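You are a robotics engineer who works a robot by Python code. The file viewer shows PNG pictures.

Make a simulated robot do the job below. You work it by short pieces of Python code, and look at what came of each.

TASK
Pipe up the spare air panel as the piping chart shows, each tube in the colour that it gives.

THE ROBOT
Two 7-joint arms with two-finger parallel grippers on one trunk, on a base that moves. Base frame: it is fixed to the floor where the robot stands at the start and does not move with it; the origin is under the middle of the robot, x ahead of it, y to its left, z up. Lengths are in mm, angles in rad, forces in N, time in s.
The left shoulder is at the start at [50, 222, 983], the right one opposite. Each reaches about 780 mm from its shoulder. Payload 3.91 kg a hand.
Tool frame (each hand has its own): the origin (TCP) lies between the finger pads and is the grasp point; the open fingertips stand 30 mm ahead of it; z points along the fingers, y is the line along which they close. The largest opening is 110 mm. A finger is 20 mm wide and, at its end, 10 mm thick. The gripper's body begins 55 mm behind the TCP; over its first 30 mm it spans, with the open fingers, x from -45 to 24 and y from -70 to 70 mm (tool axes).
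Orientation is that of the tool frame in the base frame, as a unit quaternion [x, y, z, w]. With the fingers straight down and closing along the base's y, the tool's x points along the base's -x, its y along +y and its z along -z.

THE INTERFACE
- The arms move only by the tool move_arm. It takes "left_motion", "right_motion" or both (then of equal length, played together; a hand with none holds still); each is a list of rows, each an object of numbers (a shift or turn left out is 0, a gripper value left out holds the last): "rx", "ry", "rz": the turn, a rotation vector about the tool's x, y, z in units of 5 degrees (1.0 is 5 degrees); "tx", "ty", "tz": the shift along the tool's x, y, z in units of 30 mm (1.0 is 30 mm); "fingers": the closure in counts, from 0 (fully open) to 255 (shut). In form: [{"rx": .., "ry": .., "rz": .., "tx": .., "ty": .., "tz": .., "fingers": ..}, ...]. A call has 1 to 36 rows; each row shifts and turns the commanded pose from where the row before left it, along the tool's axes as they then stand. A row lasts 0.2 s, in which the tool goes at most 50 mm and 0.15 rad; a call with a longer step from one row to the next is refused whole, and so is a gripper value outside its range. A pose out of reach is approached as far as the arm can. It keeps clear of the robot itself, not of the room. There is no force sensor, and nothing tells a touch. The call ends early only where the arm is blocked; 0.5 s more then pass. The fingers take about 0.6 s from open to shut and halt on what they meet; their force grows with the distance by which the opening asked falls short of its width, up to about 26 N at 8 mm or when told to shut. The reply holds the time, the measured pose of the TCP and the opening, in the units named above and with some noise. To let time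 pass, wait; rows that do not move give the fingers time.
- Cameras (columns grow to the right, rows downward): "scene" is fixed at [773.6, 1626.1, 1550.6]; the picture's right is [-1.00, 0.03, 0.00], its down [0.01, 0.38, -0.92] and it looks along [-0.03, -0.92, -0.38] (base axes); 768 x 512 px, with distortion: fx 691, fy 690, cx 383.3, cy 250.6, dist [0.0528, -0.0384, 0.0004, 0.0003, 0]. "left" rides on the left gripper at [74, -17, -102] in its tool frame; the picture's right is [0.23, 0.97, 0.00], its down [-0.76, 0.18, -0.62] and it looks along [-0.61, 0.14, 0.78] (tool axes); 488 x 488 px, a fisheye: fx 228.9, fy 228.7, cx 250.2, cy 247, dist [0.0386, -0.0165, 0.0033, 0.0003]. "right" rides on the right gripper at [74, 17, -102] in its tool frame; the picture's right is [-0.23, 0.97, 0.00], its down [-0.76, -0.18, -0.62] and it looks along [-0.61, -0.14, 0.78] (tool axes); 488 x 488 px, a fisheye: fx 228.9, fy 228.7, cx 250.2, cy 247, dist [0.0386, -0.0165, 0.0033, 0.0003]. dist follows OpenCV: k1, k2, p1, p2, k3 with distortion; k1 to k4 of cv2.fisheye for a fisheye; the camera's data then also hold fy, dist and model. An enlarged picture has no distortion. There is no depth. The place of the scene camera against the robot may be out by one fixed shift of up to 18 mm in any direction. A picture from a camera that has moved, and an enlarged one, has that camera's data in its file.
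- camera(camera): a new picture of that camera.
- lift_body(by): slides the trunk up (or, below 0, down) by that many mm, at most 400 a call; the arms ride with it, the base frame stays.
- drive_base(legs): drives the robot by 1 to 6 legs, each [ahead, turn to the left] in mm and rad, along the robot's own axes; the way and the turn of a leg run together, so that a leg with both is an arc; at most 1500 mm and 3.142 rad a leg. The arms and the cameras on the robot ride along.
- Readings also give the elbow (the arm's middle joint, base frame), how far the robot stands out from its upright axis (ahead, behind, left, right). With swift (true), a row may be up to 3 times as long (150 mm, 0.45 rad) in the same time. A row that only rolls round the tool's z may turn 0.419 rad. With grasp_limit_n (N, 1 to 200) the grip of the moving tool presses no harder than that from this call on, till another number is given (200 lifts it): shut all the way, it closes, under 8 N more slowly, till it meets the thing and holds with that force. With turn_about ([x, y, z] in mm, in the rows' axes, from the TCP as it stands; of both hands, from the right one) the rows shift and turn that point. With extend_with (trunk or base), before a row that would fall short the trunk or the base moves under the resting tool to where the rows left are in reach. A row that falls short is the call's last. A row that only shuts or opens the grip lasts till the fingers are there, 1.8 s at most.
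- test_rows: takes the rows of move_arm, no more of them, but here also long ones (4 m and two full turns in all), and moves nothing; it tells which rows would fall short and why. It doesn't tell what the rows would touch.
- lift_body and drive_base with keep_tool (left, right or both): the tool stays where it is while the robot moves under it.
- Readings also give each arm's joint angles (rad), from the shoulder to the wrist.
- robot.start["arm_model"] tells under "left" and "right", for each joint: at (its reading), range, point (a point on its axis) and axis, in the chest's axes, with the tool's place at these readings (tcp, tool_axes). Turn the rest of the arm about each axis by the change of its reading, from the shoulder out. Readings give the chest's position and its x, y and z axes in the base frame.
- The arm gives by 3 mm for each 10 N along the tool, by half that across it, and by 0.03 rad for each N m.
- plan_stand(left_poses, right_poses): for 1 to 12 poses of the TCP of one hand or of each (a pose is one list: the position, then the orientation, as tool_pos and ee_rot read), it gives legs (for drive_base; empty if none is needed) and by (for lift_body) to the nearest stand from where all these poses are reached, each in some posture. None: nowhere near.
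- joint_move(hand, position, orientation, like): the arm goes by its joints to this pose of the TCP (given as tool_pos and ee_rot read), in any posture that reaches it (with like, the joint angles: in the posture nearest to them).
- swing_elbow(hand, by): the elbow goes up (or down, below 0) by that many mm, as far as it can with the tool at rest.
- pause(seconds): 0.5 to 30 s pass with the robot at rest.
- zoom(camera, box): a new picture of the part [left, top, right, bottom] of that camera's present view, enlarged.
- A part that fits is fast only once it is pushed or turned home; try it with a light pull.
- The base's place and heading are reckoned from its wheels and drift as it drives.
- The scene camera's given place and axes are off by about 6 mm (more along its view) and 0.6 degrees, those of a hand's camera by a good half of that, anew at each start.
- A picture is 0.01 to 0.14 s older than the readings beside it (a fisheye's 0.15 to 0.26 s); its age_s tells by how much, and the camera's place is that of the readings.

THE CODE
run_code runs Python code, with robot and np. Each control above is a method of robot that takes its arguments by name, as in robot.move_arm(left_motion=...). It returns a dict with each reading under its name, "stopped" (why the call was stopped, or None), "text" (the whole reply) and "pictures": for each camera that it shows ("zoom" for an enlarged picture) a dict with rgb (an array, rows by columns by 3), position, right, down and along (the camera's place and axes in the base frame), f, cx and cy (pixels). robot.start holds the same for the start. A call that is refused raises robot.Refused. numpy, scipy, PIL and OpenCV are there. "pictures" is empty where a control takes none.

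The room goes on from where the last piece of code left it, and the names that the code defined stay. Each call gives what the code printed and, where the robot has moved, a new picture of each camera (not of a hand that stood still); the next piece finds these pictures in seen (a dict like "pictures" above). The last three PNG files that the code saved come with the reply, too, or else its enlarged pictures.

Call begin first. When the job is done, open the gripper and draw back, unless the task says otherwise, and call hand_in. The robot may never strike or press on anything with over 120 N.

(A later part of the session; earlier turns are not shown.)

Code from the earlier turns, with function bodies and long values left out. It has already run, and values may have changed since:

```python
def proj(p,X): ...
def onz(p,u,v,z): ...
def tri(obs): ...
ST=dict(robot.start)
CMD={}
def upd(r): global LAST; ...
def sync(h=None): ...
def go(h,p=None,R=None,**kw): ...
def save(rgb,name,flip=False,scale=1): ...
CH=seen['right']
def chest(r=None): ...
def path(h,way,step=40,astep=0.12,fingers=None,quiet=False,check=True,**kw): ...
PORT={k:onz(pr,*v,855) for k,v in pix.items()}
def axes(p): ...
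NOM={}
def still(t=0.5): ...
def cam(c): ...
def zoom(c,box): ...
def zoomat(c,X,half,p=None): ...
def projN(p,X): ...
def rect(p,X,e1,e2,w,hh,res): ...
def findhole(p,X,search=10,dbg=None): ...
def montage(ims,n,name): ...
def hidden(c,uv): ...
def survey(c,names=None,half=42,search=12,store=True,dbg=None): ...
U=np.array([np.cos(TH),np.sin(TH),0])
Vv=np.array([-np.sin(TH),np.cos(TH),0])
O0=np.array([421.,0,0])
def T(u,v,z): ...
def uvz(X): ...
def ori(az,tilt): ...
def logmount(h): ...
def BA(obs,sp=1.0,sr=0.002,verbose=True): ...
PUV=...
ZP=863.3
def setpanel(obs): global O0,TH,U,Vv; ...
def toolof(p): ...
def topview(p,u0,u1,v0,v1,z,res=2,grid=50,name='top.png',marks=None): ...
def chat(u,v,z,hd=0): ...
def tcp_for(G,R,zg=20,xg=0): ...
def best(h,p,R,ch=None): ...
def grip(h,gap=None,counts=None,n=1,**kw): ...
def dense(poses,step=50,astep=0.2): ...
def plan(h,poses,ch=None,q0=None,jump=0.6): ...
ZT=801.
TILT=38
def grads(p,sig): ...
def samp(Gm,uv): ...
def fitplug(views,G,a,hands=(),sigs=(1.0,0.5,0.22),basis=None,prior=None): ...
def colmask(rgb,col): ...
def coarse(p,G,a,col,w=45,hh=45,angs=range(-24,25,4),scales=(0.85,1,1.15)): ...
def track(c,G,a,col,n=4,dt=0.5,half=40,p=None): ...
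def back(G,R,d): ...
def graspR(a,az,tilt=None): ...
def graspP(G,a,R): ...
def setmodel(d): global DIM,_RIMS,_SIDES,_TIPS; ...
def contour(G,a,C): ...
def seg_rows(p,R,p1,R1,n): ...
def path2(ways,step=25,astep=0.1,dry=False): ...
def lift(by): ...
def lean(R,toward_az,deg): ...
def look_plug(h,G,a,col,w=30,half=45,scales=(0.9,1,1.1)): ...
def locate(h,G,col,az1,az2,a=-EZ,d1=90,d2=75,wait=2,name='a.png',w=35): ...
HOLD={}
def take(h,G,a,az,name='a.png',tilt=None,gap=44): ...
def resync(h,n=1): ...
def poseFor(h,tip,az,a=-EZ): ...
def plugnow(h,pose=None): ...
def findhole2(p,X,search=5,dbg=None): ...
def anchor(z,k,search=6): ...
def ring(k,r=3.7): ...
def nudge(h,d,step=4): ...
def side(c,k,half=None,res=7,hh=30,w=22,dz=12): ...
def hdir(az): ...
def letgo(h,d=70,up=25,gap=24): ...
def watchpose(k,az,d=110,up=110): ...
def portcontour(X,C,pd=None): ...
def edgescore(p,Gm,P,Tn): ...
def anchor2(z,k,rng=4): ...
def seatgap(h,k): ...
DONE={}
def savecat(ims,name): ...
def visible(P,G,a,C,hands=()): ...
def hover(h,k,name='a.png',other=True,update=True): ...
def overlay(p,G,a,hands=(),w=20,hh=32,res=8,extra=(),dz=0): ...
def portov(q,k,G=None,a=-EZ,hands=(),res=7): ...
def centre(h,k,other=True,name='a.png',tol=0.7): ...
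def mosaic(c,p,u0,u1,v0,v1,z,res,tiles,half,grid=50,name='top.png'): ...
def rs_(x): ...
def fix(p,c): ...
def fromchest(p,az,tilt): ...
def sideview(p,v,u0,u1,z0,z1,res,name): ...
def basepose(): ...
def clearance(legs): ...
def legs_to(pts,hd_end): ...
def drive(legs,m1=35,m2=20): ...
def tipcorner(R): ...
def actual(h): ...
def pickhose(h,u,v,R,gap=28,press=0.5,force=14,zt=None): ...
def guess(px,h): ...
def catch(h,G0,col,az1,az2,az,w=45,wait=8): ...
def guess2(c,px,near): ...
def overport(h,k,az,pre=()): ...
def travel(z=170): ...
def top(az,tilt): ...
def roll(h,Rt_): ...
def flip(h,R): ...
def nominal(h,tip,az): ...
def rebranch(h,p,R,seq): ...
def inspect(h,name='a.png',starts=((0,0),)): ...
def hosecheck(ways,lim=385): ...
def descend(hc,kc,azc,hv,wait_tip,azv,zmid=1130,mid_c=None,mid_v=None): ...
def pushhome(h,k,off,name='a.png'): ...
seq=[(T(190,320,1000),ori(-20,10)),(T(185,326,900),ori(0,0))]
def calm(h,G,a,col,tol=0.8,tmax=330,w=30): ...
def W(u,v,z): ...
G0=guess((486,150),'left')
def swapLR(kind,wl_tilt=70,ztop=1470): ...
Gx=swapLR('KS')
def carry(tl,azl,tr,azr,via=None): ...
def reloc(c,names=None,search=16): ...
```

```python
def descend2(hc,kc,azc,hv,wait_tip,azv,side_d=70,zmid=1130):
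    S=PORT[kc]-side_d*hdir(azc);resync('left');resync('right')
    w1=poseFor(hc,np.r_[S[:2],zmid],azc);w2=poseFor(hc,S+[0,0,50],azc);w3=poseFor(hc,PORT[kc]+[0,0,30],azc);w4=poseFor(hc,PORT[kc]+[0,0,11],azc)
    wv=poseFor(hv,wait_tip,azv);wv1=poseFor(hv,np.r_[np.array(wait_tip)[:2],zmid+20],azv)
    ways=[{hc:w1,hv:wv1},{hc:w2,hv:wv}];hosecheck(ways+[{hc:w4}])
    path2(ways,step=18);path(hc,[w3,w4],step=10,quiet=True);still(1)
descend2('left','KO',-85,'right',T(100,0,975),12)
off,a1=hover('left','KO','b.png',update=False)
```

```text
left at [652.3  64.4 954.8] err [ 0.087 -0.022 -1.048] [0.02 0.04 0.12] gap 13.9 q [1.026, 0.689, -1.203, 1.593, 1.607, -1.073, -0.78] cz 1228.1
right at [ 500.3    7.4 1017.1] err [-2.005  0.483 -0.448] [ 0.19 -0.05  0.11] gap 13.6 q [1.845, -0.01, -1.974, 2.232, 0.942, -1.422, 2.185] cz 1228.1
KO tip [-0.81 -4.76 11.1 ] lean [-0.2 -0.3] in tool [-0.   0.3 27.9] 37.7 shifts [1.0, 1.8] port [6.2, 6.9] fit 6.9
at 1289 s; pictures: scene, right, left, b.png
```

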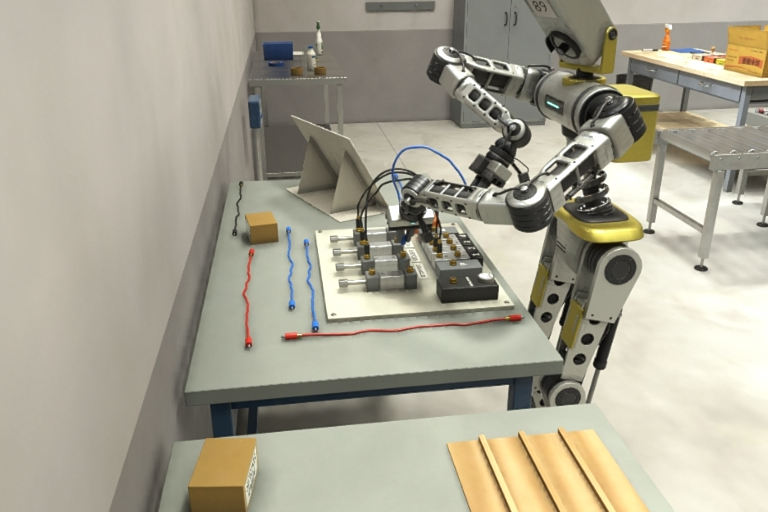

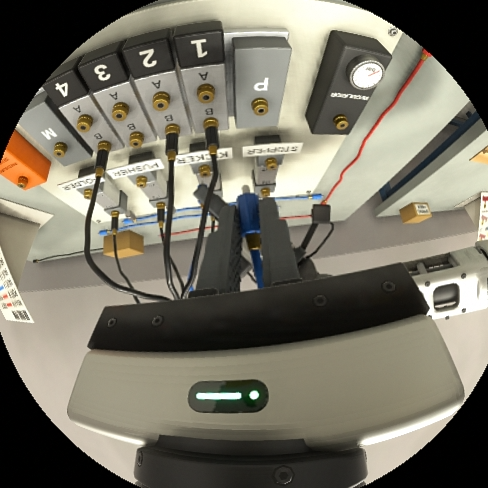

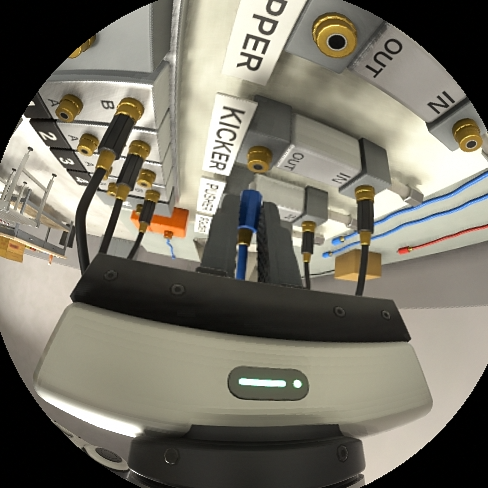

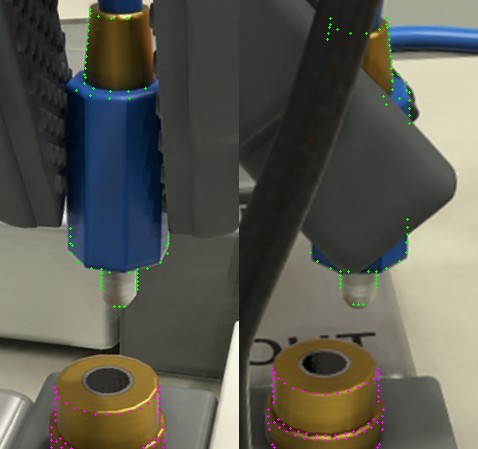

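```python
HOLD['left']=(np.array([0.3,0.2,27.5]),HOLD['left'][1])
go('right',*poseFor('right',T(100,15,950),12),step=12,quiet=True);still(1)
off=centre('left','KO');pushhome('left','KO',off,'a.png')
letgo('left',d=90);grip('left',44)
path('left',[(CMD['left'][0]+[0,0,30]+40*Vv,None),watchpose('A1',-105,160,70)],step=25)
off,a1=overport('right','A1',0)
```

```text
KO tip [-0.78 -4.72 10.69] lean [-0.5  1.3] in tool [-0.3  0.4 28.6] 39.4 shifts [1.0, 2.6] port [6.3, 5.7] fit 7.1
KO tip [ 1.3  -0.19  4.24] lean [-0.3  1.1] in tool [-0.6  0.5 29.3] 39.1 shifts [0.8, 2.7] port [6.0, 5.8] fit 6.4
KO tip [0.23 1.07 2.55] lean [-0.7  2.8] in tool [-0.4  0.4 28.4] 41.0 shifts [2.1, 2.8] port [5.8, 5.6] fit 6.9
KO tip [-0.27  4.36  2.45] lean [-0.3  2.4] in tool [ 2.  -0.1 24.9] 40.5 shifts [1.9, 3.9] port [5.9, 5.4] fit 6.4
KO tip [-1.11  0.82  2.81] lean [-0.1  1.7] in tool [ 2.8 -0.3 23.5] 39.8 shifts [1.3, 3.1] port [5.9, 5.5] fit 6.8
KO tip [ 0.29 -3.28  0.39] lean [-0.8  3.7] in tool [ 0.3  0.3 27.5] 41.8 shifts [1.9, 2.9] port [6.0, 5.6] fit 6.8
KO tip [ 0.95 -2.7   1.97] lean [-0.4  1.1] in tool [-0.4  0.4 28.7] 39.2 shifts [0.5, 2.9] port [5.9, 5.6] fit 7.0
KO tip [-0.85  1.53  1.87] lean [ 0.4 -2. ] in tool [ 1.1  0.  25.8] 36.1 shifts [1.2, 6.5] port [5.9, 5.4] fit 6.4
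KO tip [ 1.33 -0.84  1.46] lean [-0.1 -0.2] in tool [ 0.4  0.2 27.1] 37.9 shifts [2.1, 2.6] port [5.9, 5.7] fit 6.9
Traceback (most recent call last):
  File "code90", line 4, in <module>
    off=centre('left','KO');pushhome('left','KO',off,'a.png')
  File "code52", line 10, in centre
    assert np.linalg.norm(off[:2])<1.0
           ^^^^^^^^^^^^^^^^^^^^^^^^^^^
AssertionError
at 1301 s; pictures: scene, right, left, a.png
```

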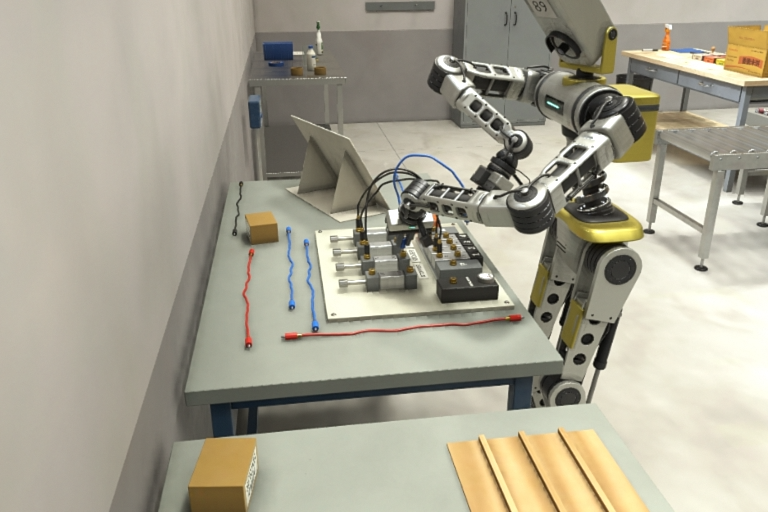

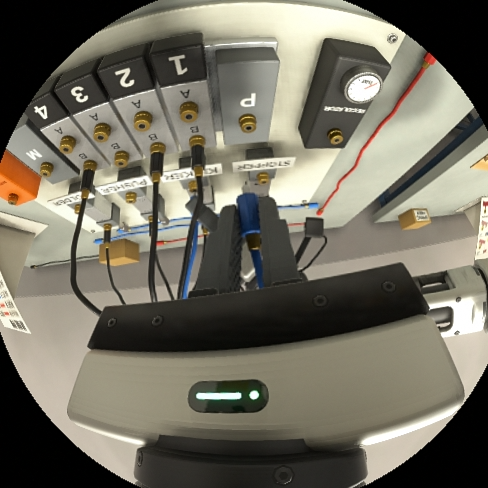

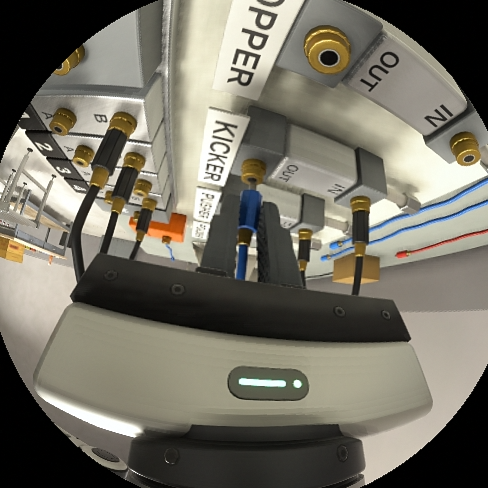

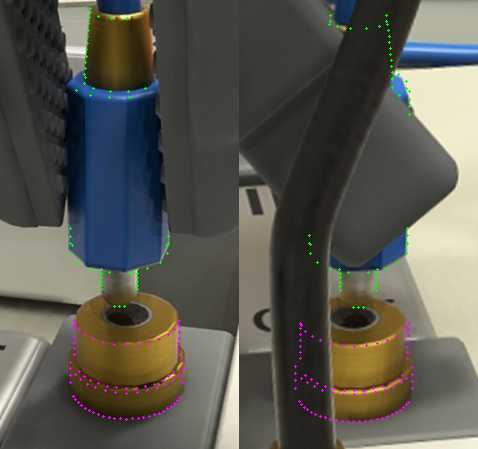

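```python
nudge('left',[0,0,7])
def sightpose(h,k,cuv,z,az):
    """pose of a watching hand (holding a plug or not) whose camera stands at u,v,z"""
    R=ori(az,TILT);return T(cuv[0],cuv[1],z)-R@NOM[h][0],R
go('right',*sightpose('right','KO',(-30,-50),1010,17),step=12,quiet=True);still(1)
HOLD['left']=(np.array([0.0,0.2,28]),np.array([np.sin(np.radians(38)),0,np.cos(np.radians(38))]))
nudge('left',[0,0,-2]);still()
for i in range(2): off,a1=hover('left','KO','b.png')
```

```text
KO tip [ 0.27 -1.84  7.73] lean [-0.7  1.5] in tool [-0.6  0.5 29.1] 39.7 shifts [1.9, 2.1] port [6.0, 7.1] fit 6.7
KO tip [ 0.27 -1.52  7.8 ] lean [-0.7  2. ] in tool [-0.5  0.5 29. ] 40.1 shifts [1.9, 2.1] port [6.0, 7.0] fit 6.6
at 1305 s; pictures: scene, right, left, b.png
```

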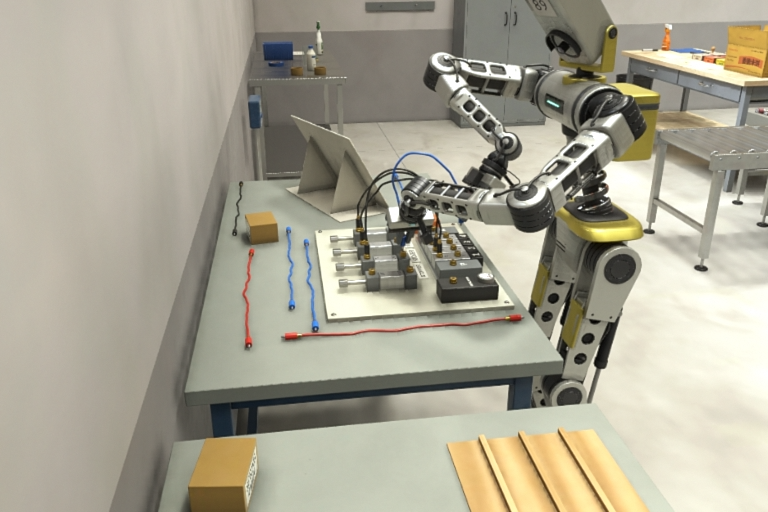

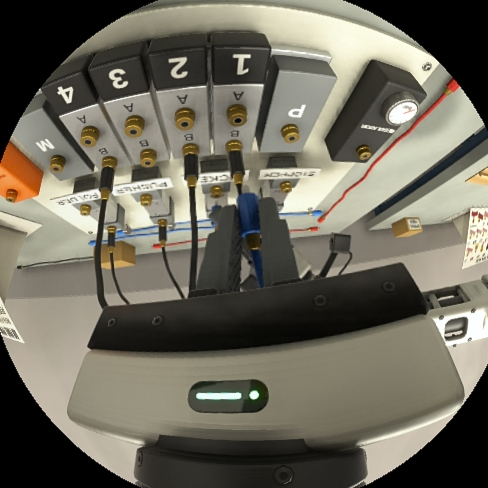

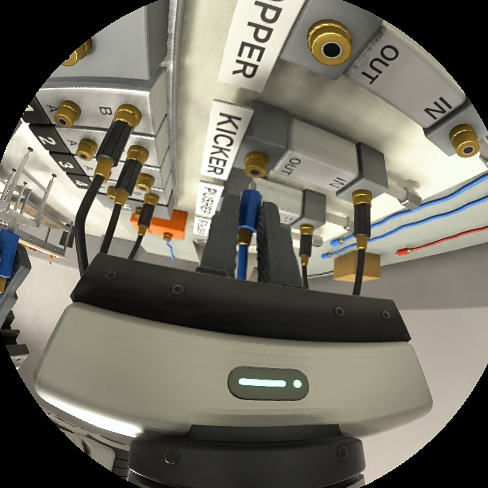

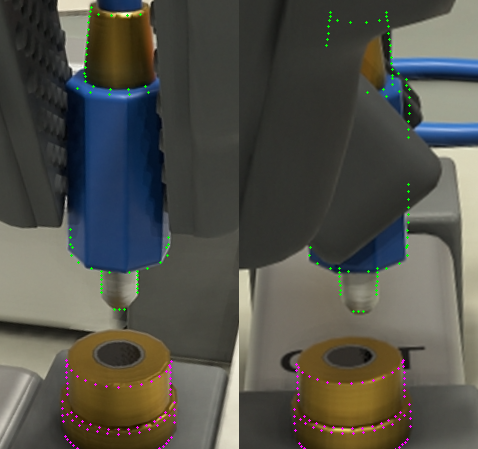

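```python
go('right',*sightpose('right','KO',(-30,-50),1010,23),step=12,quiet=True);still(1)
HOLD['left']=(np.array([-0.3,0.3,28.7]),np.array([np.sin(np.radians(38.5)),0,np.cos(np.radians(38.5))]))
off=centre('left','KO');pushhome('left','KO',off,'a.png')
letgo('left',d=90);grip('left',44)
path('left',[(CMD['left'][0]+[0,0,30]+40*Vv,None),watchpose('A1',-105,160,70)],step=25)
off,a1=overport('right','A1',0,pre=[poseFor('right',T(100,-25,960),0)+(12,)])
```

```text
KO tip [ 0.25 -1.48  8.  ] lean [-0.4  0.5] in tool [-0.2  0.4 28.5] 38.7 shifts [1.9, 1.8] port [5.9, 7.0] fit 7.4
KO tip [0.54 0.66 5.82] lean [-0.1  0.7] in tool [ 0.4  0.2 26.9] 38.8 shifts [1.5, 1.8] port [5.9, 6.9] fit 7.8
KO tip [0.58 0.79 4.63] lean [-0.2  0.9] in tool [ 0.3  0.2 27. ] 38.9 shifts [1.3, 1.8] port [5.7, 6.6] fit 7.5
KO tip [-0.74 -0.29  2.52] lean [-0.3  0.9] in tool [ 0.3  0.2 27.1] 39.0 shifts [2.2, 1.8] port [5.7, 6.6] fit 8.0
KO tip [-0.44  0.22  0.49] lean [-0.3  1.1] in tool [ 0.2  0.3 27. ] 39.1 shifts [0.7, 1.7] port [5.8, 6.4] fit 7.7
KO entered: gap 6.0 lat 0.1 slip 0.1 | over 6.5: gap -0.9 slip 0.1 | pulled: gap -0.6 slip 0.1
left gap 24.7 None
left gap 43.5 None
left at [552.  154.8 950.4] err [-1.024 -3.497  0.552] [-0.08 -0.    0.06] gap 43.5 q [0.908, 1.016, -1.15, 1.77, 1.847, -1.237, -1.281] cz 1231.6
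A1 tip [-0.69 -3.25 10.56] lean [-0.4  0.1] in tool [ 2.5  0.  25. ] 38.7 shifts [3.0, 2.4] port [6.1, 6.7] fit 8.1
at 1327 s; pictures: scene, right, left, a.png, b.png
```

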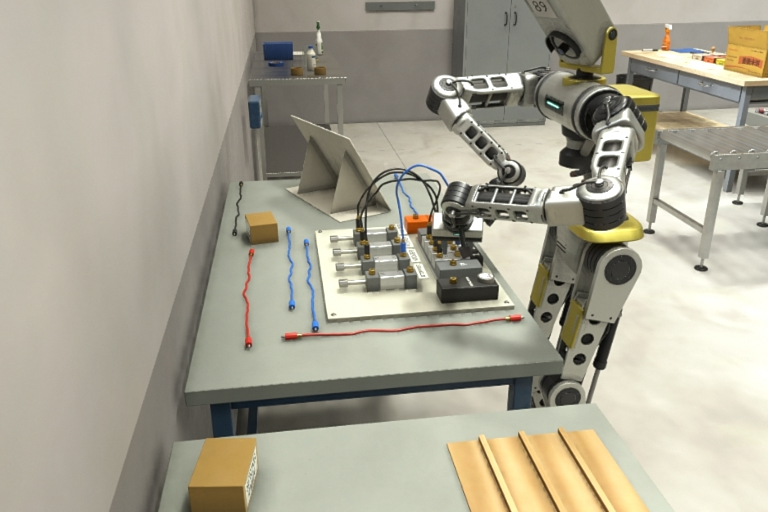

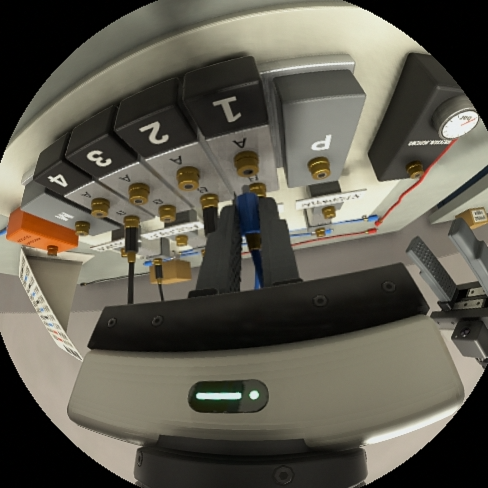

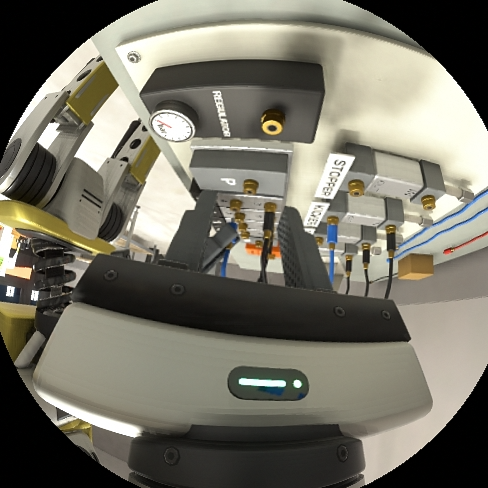

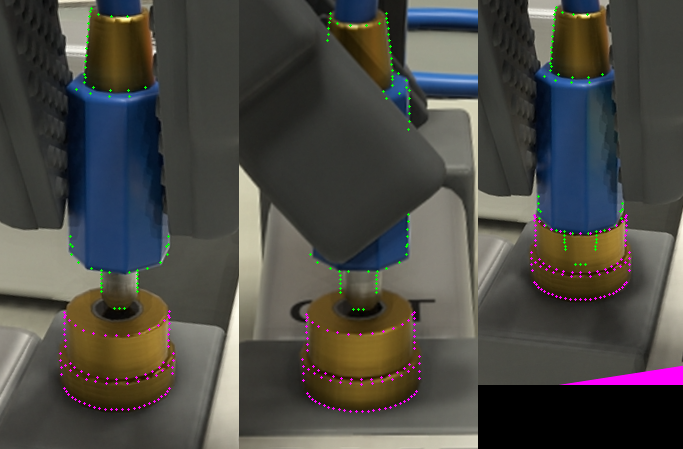

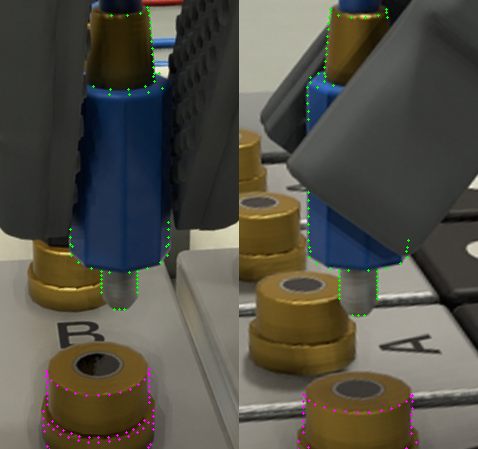

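```python
off=centre('right','A1');pushhome('right','A1',off,'a.png')
letgo('right',d=35,up=20)
go('left',T(150,190,1020),ori(-80,TILT),quiet=True)
drive([[-200,0]])
path2([{'left':(W(260,200,1300),ori(-30,50)),'right':(W(200,-120,1150),ori(10,TILT))},{'right':(W(260,-300,1300),ori(30,50))}])
save(zoomat('scene',T(250,-100,940),90)['rgb'],'b.png')
save(zoom('scene',[200,60,600,260])['rgb'],'c.png')
```

```text
A1 tip [-0.7  -3.25 10.55] lean [-0.4  0.1] in tool [ 2.5  0.  25. ] 38.8 shifts [3.0, 2.4] port [6.2, 6.8] fit 8.2
A1 tip [0.87 0.11 5.08] lean [-0.4  0. ] in tool [ 2.7  0.1 24.6] 38.6 shifts [1.3, 2.3] port [6.0, 6.3] fit 8.2
A1 tip [0.87 0.76 3.7 ] lean [-0.3  0.1] in tool [ 2.2 -0.1 25.4] 38.7 shifts [1.7, 2.3] port [6.1, 6.3] fit 7.6
A1 tip [0.35 0.22 1.66] lean [-0.4  0.1] in tool [ 2.5 -0.1 25. ] 38.7 shifts [1.5, 2.2] port [6.0, 6.4] fit 8.0
A1 entered: gap 5.5 lat 0.0 slip -0.2 | over 6.5: gap -0.5 slip -0.1 | pulled: gap -0.3 slip -0.1
right gap 24.5 None
clearance (207, 97, (-434, -46, np.float64(0.5)))
base [-433.3  -50.1   -0. ]
right at [ 511.4 -286.  1301.4] err [-1.27   0.206  1.4  ] [0.01 0.01 0.23] gap 24.5 q [2.213, 1.154, -1.688, 1.836, 1.77, -1.098, 0.232] cz 1227.8
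at 1349 s; pictures: scene, right, left, a.png, b.png, c.png
```

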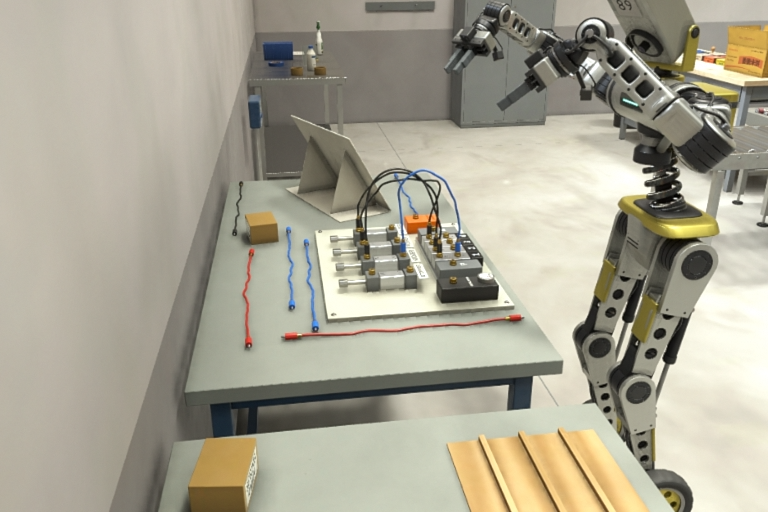

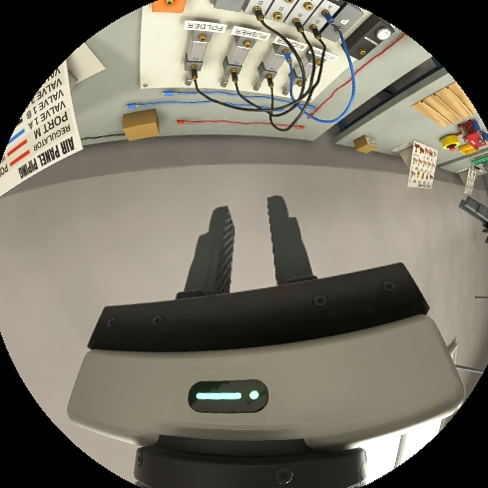

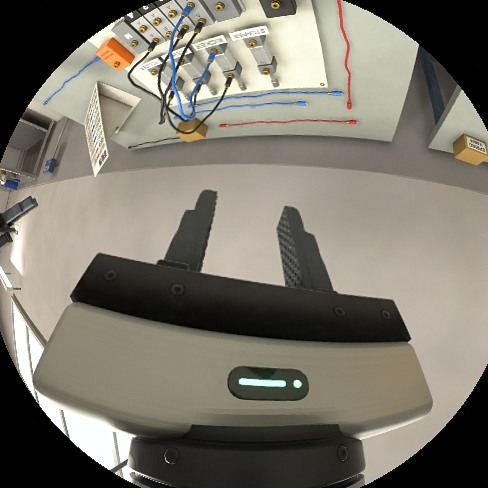

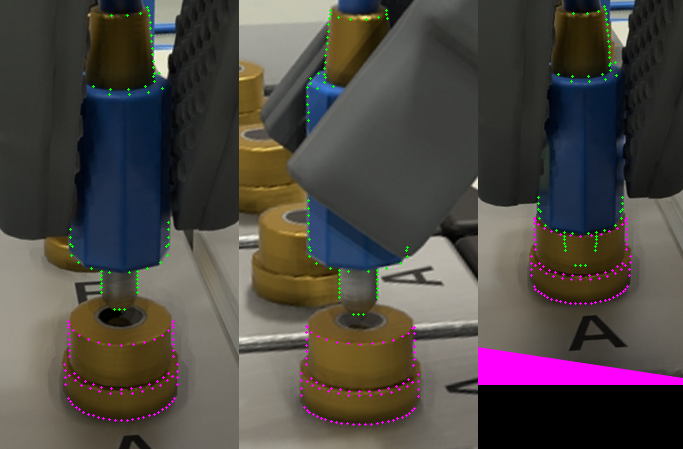

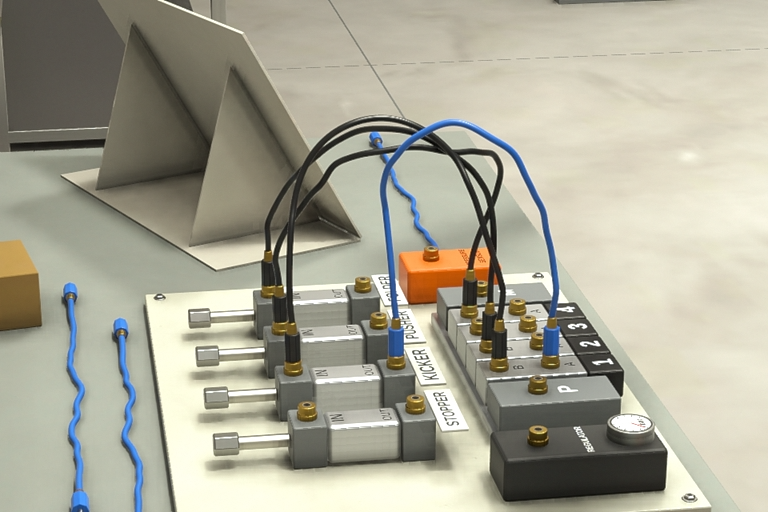

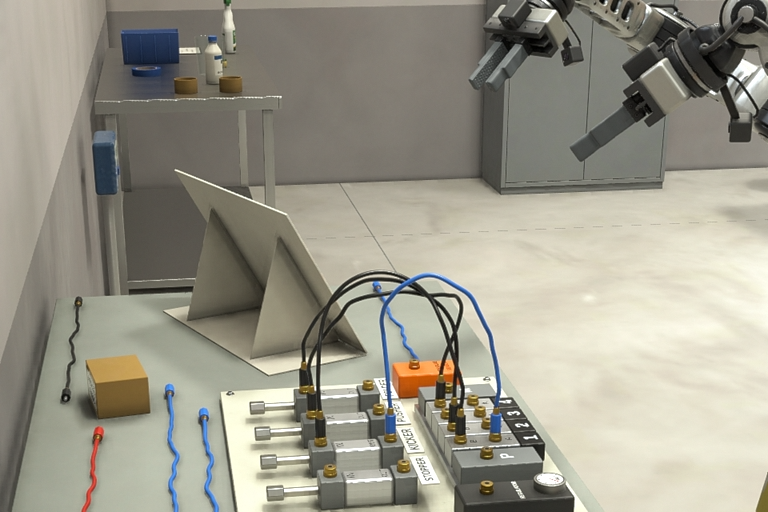

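```python
sc=cam('scene');zc_=zoom('scene',[200,60,600,260])
for n,px in dict(cart_leg_front=(346,175),wallfloor=(256,150),cab_corner=(461,127),cab_corner2=(545,125),conv_leg=(650,232),conv_leg2=(700,268)).items(): print(n,uvz(onz(sc,*px,0)).round(0))
CHf=fix(CH,'right')
print('blue box',uvz(tri([(sc,255,111),(CHf,105,193)])[0]).round(0))
pl=cam('left');print('blue box',uvz(tri([(sc,255,111),(pl,55,165)])[0]).round(0))
travel(120)
drive([[0,-np.pi/2],[700,0]],m1=100)
path('left',[fromchest([430,220,100],20,45)],quiet=True)
path('right',[fromchest([430,-220,100],10,45)],quiet=True)
save(zoom('scene',[200,20,700,350])['rgb'],'a.png')
```

```text
cart_leg_front [   82. -3798.     0.]
wallfloor [  824. -4755.     0.]
cab_corner [-1269. -5406.     0.]
cab_corner2 [-2155. -5343.     0.]
conv_leg [-1678. -2199.     0.]
conv_leg2 [-1670. -1635.     0.]
blue box [  709. -2549.   774.]
blue box [  693. -2227.   808.]
clearance (230, 184, (-434, -750, np.float64(-90.0)))
base [-418.5 -743.   -89.5]
at 1363 s; pictures: scene, right, left, a.png
```

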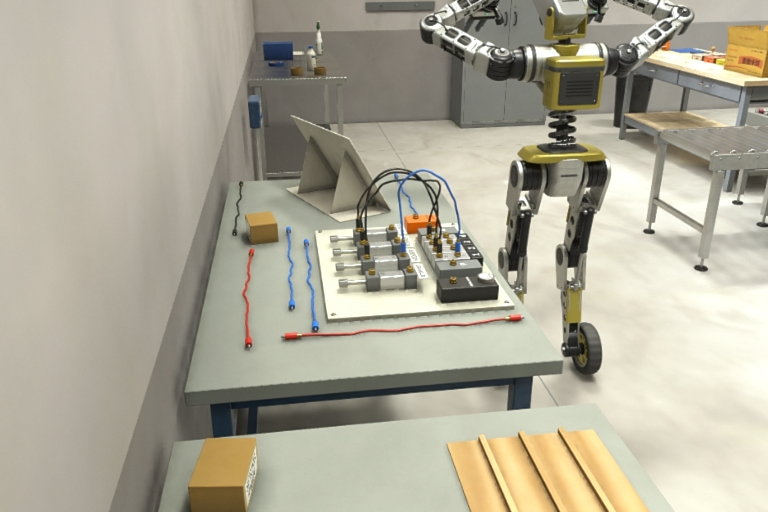

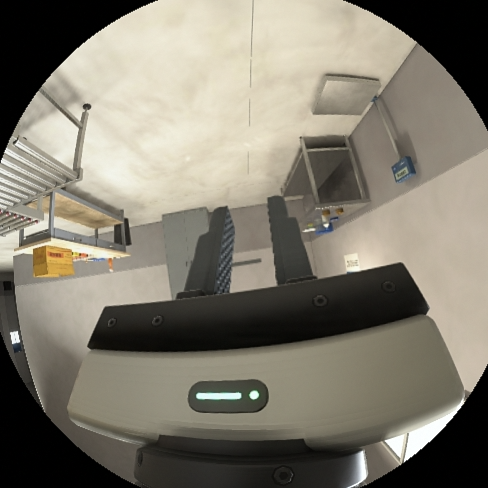

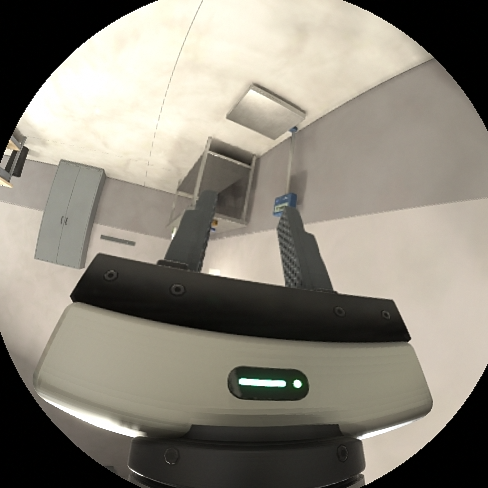

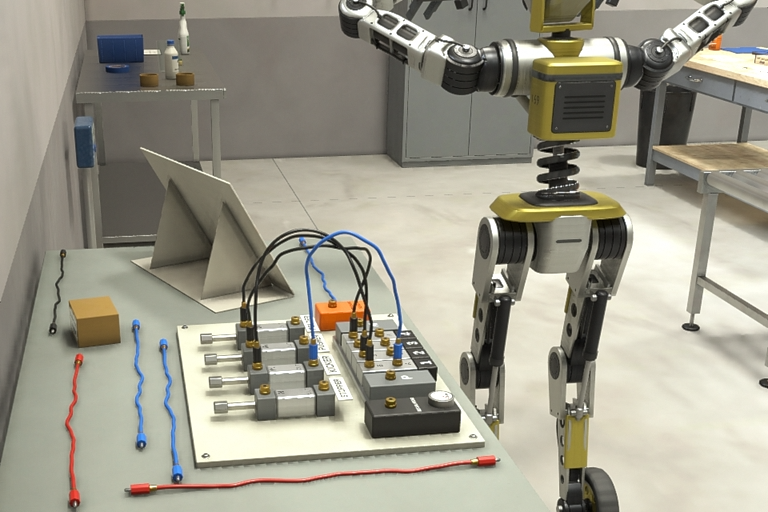

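```python
pl=cam('left');pr=cam('right')
for n,(p,px) in dict(scale1=(pl,(253,84)),scale2=(pl,(306,110)),scale3=(pl,(227,115)),scale1r=(pr,(326,74)),scale2r=(pr,(379,79)),wall1=(pl,(430,60)),wall2=(pl,(350,101)),wall3=(pl,(300,130)),wallr=(pr,(414,46)),cart=(pl,(208,138)),conv=(pr,(86,107))).items(): print(n,uvz(onz(p,*px,0)).round(0))
print(ST['stands out'],ST['left_joint angles'],ST['right_joint angles'])
topview(pl,-700,900,-3000,-900,0,0.4,200,'a.png');
```

```text
scale1 [  196. -2250.     0.]
scale2 [  672. -2208.     0.]
scale3 [  202. -2727.     0.]
scale1r [  176. -2246.     0.]
scale2r [  673. -2242.     0.]
wall1 [  804. -1185.     0.]
wall2 [  819. -1870.     0.]
wall3 [  819. -2455.     0.]
wallr [  790. -1812.     0.]
cart [  198. -3218.     0.]
conv [-1642. -2156.     0.]
[468.0, 293.0, 490.0, 535.0] [2.039, 0.806, -1.241, 2.004, 1.33, -1.981, 1.372] [2.421, 1.054, -1.677, 2.04, 1.641, -1.414, 0.857]
at 1363 s; pictures: a.png
```

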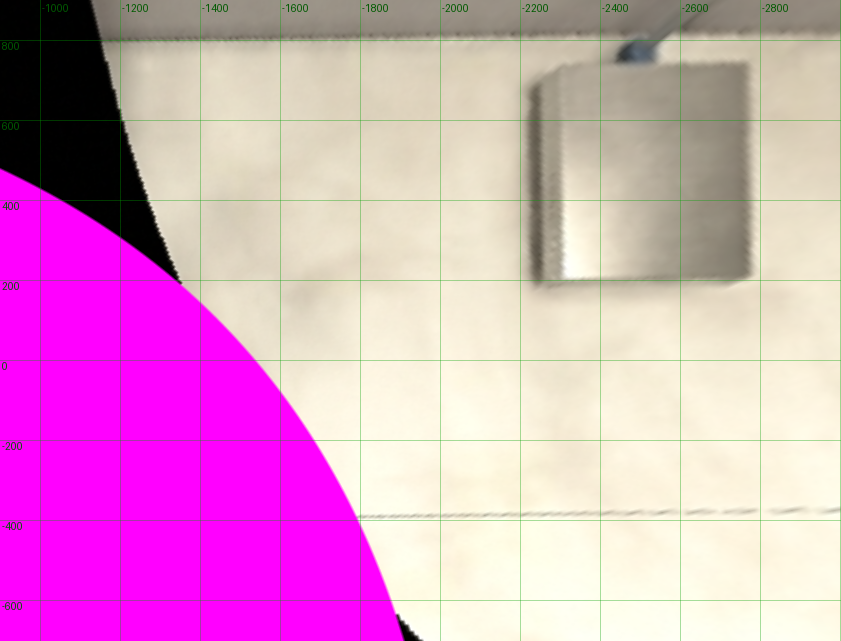

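```python
path('right',[fromchest([450,-150,100],25,45)],quiet=True);path('left',[fromchest([450,190,110],-10,45)],quiet=True)
lift(1140-chest()[0][2])
drive(legs_to([(-418,-1570,1),(41,-1570,1),(185,-1300,1)],62),m1=100,m2=15)
print(ST['stands out'],uvz(ST['right_elbow']),uvz(CMD['right'][0]))
```

```text
clearance (217, -9, (185, -1300, np.float64(61.9)))
Traceback (most recent call last):
  File "code96", line 4, in <module>
    drive(legs_to([(-418,-1570,1),(41,-1570,1),(185,-1300,1)],62),m1=100,m2=15)
    ~~~~~^^^^^^^^^^^^^^^^^^^^^^^^^^^^^^^^^^^^^^^^^^^^^^^^^^^^^^^^^^^^^^^^^^^^^^
  File "code56", line 20, in drive
    c=clearance(legs);print('clearance',c);assert c[0]>m1 and c[1]>m2
                                                  ^^^^^^^^^^^^^^^^^^^
AssertionError
at 1367 s; pictures: scene, right, left
```

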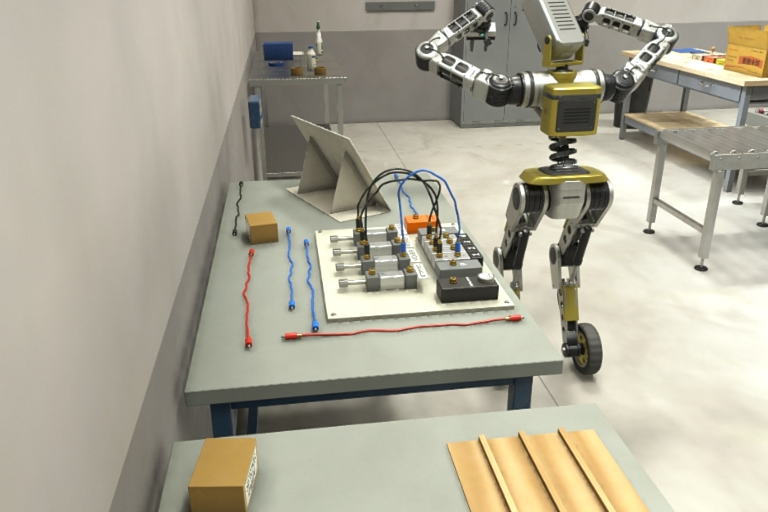

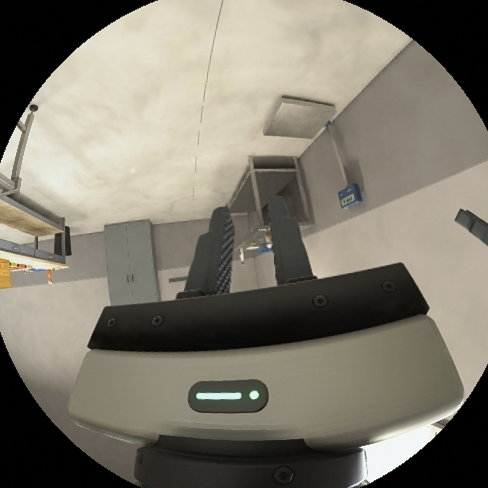

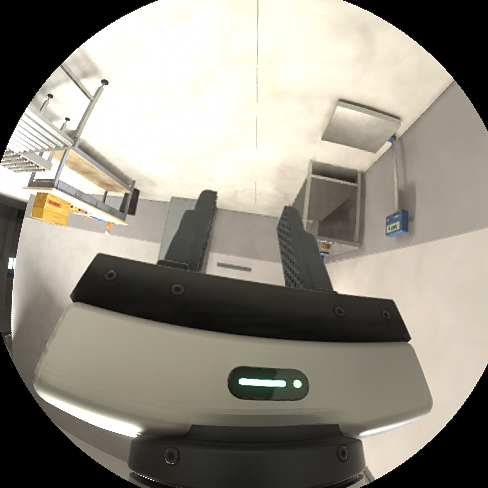

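```python
drive(legs_to([(-418,-1600,1),(130,-1600,1)],74),m1=100,m2=15)
path('right',[fromchest([590,-200,20],5,45)],quiet=True)
print(ST['stands out'],uvz(ST['right_elbow']))
upd(robot.swing_elbow(hand='right',by=-90));sync('right')
print(ST['stands out'],uvz(ST['right_elbow']),uvz(CMD['right'][0]),ST['right_joint angles'])
pl=cam('left');topview(pl,-100,900,-1300,-500,801,0.9,100,'a.png');
```

```text
clearance (217, 167, (130, -1600, np.float64(74.0)))
base [   99.8 -1624.7    65.9]
[618.0, 293.0, 511.0, 481.0] [  578.916 -1562.699  1252.2  ]
[618.0, 293.0, 512.0, 480.0] [  588.777 -1534.227  1172.3  ] [  524.266 -1169.27   1155.7  ] [1.674, 0.744, -1.222, 1.625, 1.127, -1.417, 0.75]
at 1386 s; pictures: scene, right, left, a.png
```

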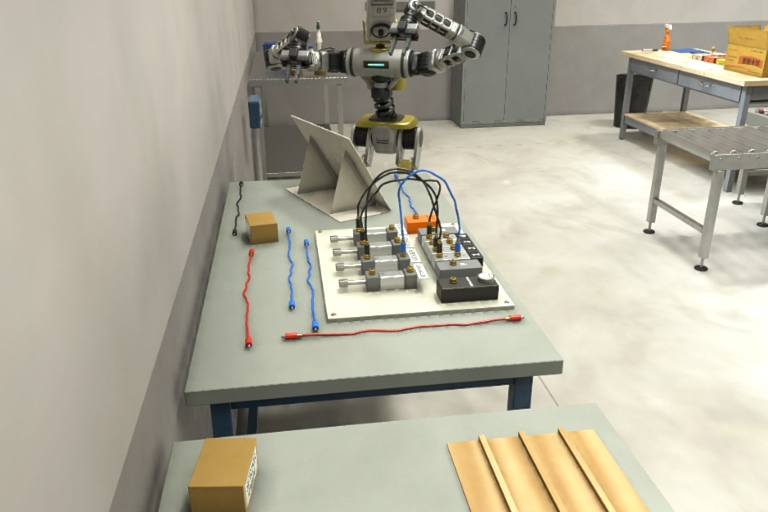

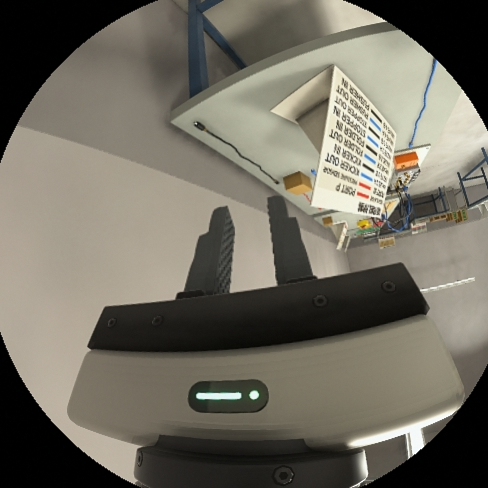

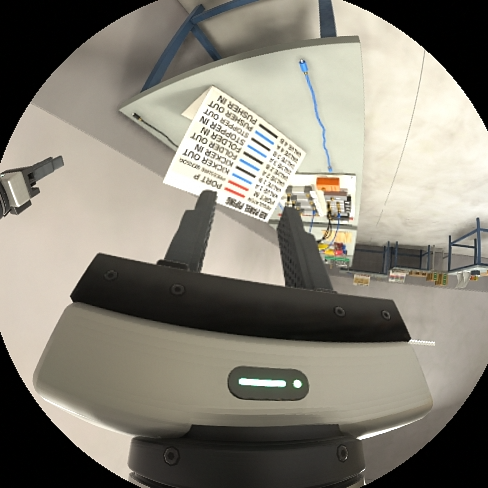

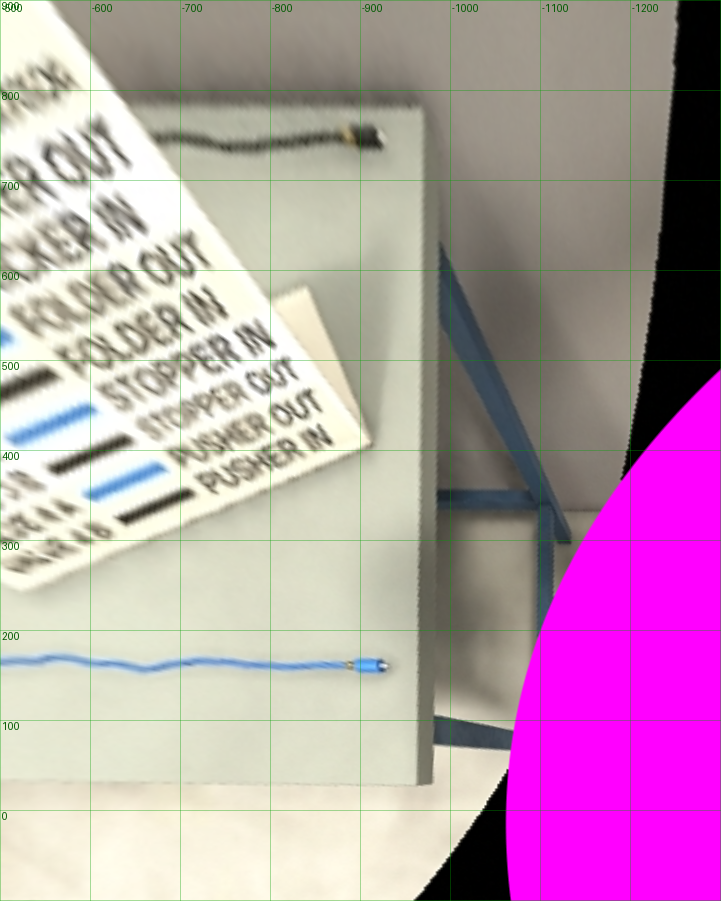

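```python
def shiftbench(du,dv,dth=0):
    global O0
    O0=O0+du*U+dv*Vv
    for k in PUV: PORT[k]=T(*PUV[k],ZP)
shiftbench(36,0)
drive([[290,0]],m1=100,m2=15)
print(uvz(ST['right_elbow']),uvz(CMD['right'][0]))
Rp=ori(65,38);Pp=T(703,-800,ZT-0.5)-tipcorner(Rp)
print(plan('right',[CMD['right'],(Pp+[0,0,150]-20*U,Rp),(Pp,Rp)],q0=ST['right_joint angles'])[0])
path('right',[(Pp+[0,0,200]-40*U,Rp)],step=20);print(uvz(ST['right_elbow']))
path('right',[(Pp+[0,0,70]-25*U,Rp)],step=20);still();print(uvz(ST['right_elbow']))
p=cam('right');topview(p,560,800,-980,-660,805,3,20,'a.png');
```

```text
clearance (288, 47, (182, -1360, np.float64(65.9)))
base [  186.  -1359.6    65.5]
[  676.096 -1274.838  1174.6  ] [ 611.624 -906.866 1156.1  ]
0.58
right at [1196.5 -727.1 1031.3] err [ 0.223 -0.422  1.003] [ 0.05 -0.08  0.01] gap 24.5 q [1.513, 0.442, -1.295, 1.014, 1.033, -1.192, 0.592] cz 1142.6
[  623.949 -1200.208  1130.3  ]
right at [1209.9 -723.1  901.4] err [-1.282  1.893  1.103] [ 0.09 -0.14 -0.07] gap 24.5 q [1.323, 0.417, -1.384, 0.897, 0.977, -0.92, 0.611] cz 1142.7
[  616.113 -1203.649  1076.7  ]
at 1394 s; pictures: scene, right, left, a.png
```

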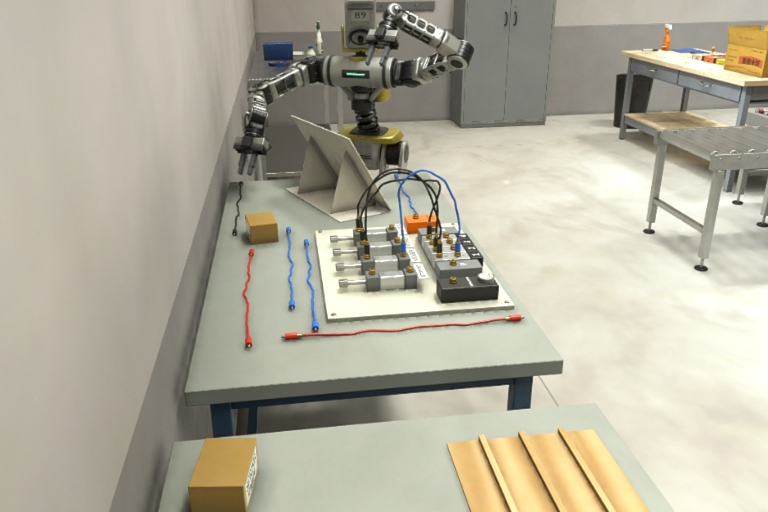

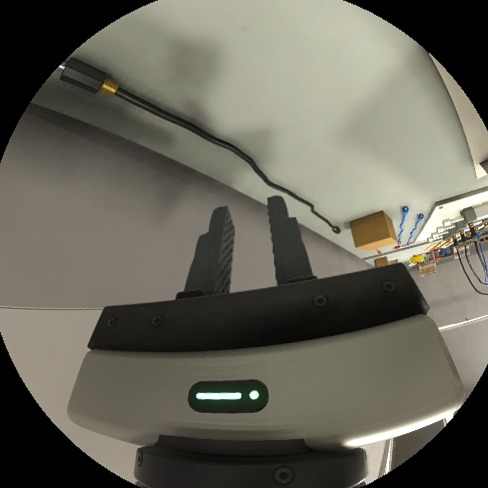

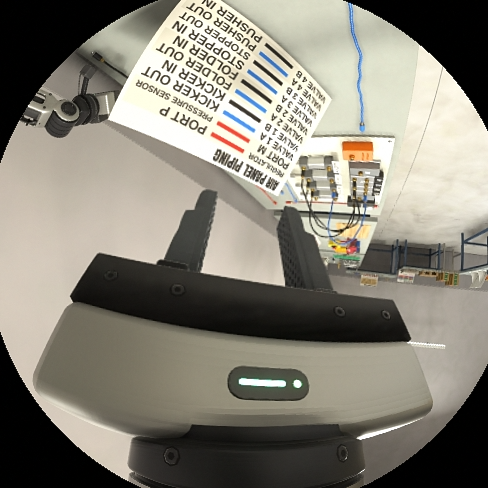

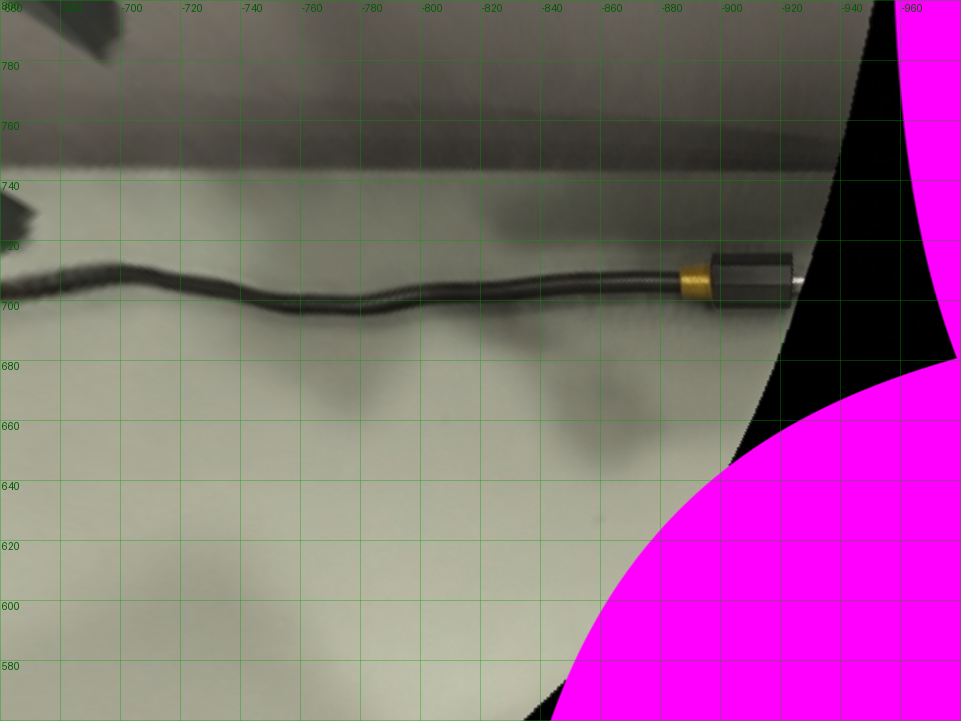

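```python
Rp=ori(80,30)
im0=pickhose('right',699,-778,Rp,gap=28,press=0.3)
seq=[(T(692,-770,1000),ori(85,35)),(T(680,-790,1250),ori(88,55))]
path('right',seq,step=18);still(1);save(zoom('scene',[180,20,480,260])['rgb'],'a.png');print(uvz(ST['right_elbow']))
lift(1232-chest()[0][2])
path('right',[(T(590,-860,1490),ori(88,55))],step=15);print(uvz(ST['right_elbow']),ST['stands out'])
```

```text
right gap 27.7 None
Traceback (most recent call last):
  File "code99", line 3, in <module>
    im0=pickhose('right',699,-778,Rp,gap=28,press=0.3)
  File "code58", line 7, in pickhose
    go(h,Pp+[0,0,14],R,step=12,quiet=True);still();P,_=actual(h);e=P-(Pp+[0,0,14]);print('place error',e.round(1))
    ~~^^^^^^^^^^^^^^^^^^^^^^^^^^^^^^^^^^^^
  File "code4", line 51, in go
    def go(h,p=None,R=None,**kw): return path(h,[(p,R)],**kw)
                                         ~~~~^^^^^^^^^^^^^^^^
  File "code12", line 7, in path
    if 'every row is in reach' not in t: raise RuntimeError('not reachable: '+t)
                                         ^^^^^^^^^^^^^^^^^^^^^^^^^^^^^^^^^^^^^^^
RuntimeError: not reachable: right hand would fall short: row 5, 6 (row 5: the arm is stretched; short by 10.0 mm and 0.035 rad; no clear posture reaches the last pose from here; it does with the base 100.0 mm ahead and 0.0 to the left; with extend_with the robot looks for a place from which the rows are in reach)
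at 1394 s; pictures: scene, right
```

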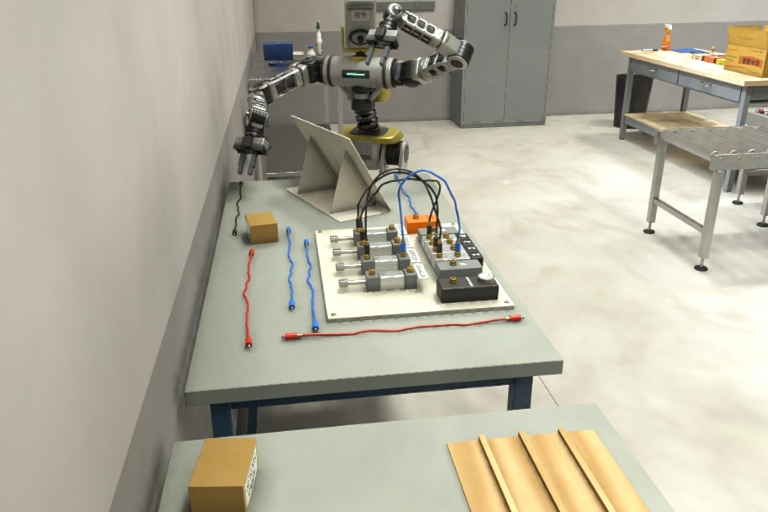

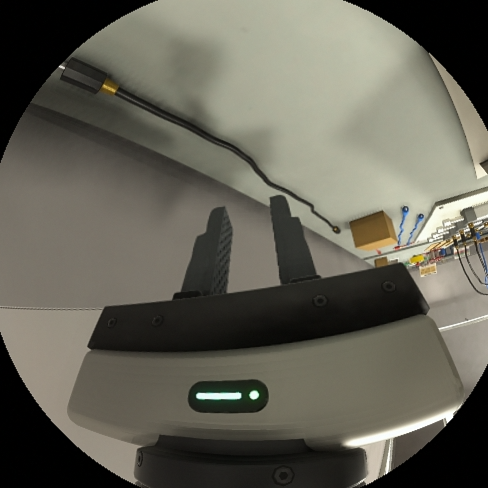

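```python
Rp=ori(78,39)
print(best('right',T(701.5,-803,ZT)-tipcorner(Rp),Rp))
im0=pickhose('right',701.5,-803,Rp,gap=28,press=0.4)
seq=[(T(692,-790,1000),ori(85,42)),(T(680,-800,1250),ori(88,60))]
path('right',seq,step=18);still(1);save(zoom('scene',[180,20,480,260])['rgb'],'a.png');print(uvz(ST['right_elbow']))
lift(1232-chest()[0][2])
path('right',[(T(590,-860,1490),ori(88,60))],step=15);print(uvz(ST['right_elbow']),ST['stands out'])
```

```text
(np.float64(0.6), array([ 1.39,  0.37, -1.94,  0.63,  1.8 , -0.5 ,  0.04]))
place error [ 1.   0.6 -0.2]
down, error [-0.1 -2.1  0.6]
right gap 5.2 None
gap 5.2
right at [1216.6 -713.7 1251.2] err [0.062 1.029 1.2  ] [-0.04 -0.2   0.11] gap 5.2 q [1.766, 0.459, -1.091, 0.799, 1.372, -1.054, -0.089] cz 1144.9
[  628.567 -1210.995  1206.9  ]
right at [1134.4 -784.8 1491. ] err [ 0.552 -0.341  1.   ] [ 0.32 -0.19  0.11] gap 5.2 q [2.079, 0.379, -1.08, 0.857, 1.356, -1.342, 0.129] cz 1231.5
[  596.392 -1225.874  1378.8  ] [656.0, 293.0, 512.0, 387.0]
at 1415 s; pictures: scene, right, left, a.png
```

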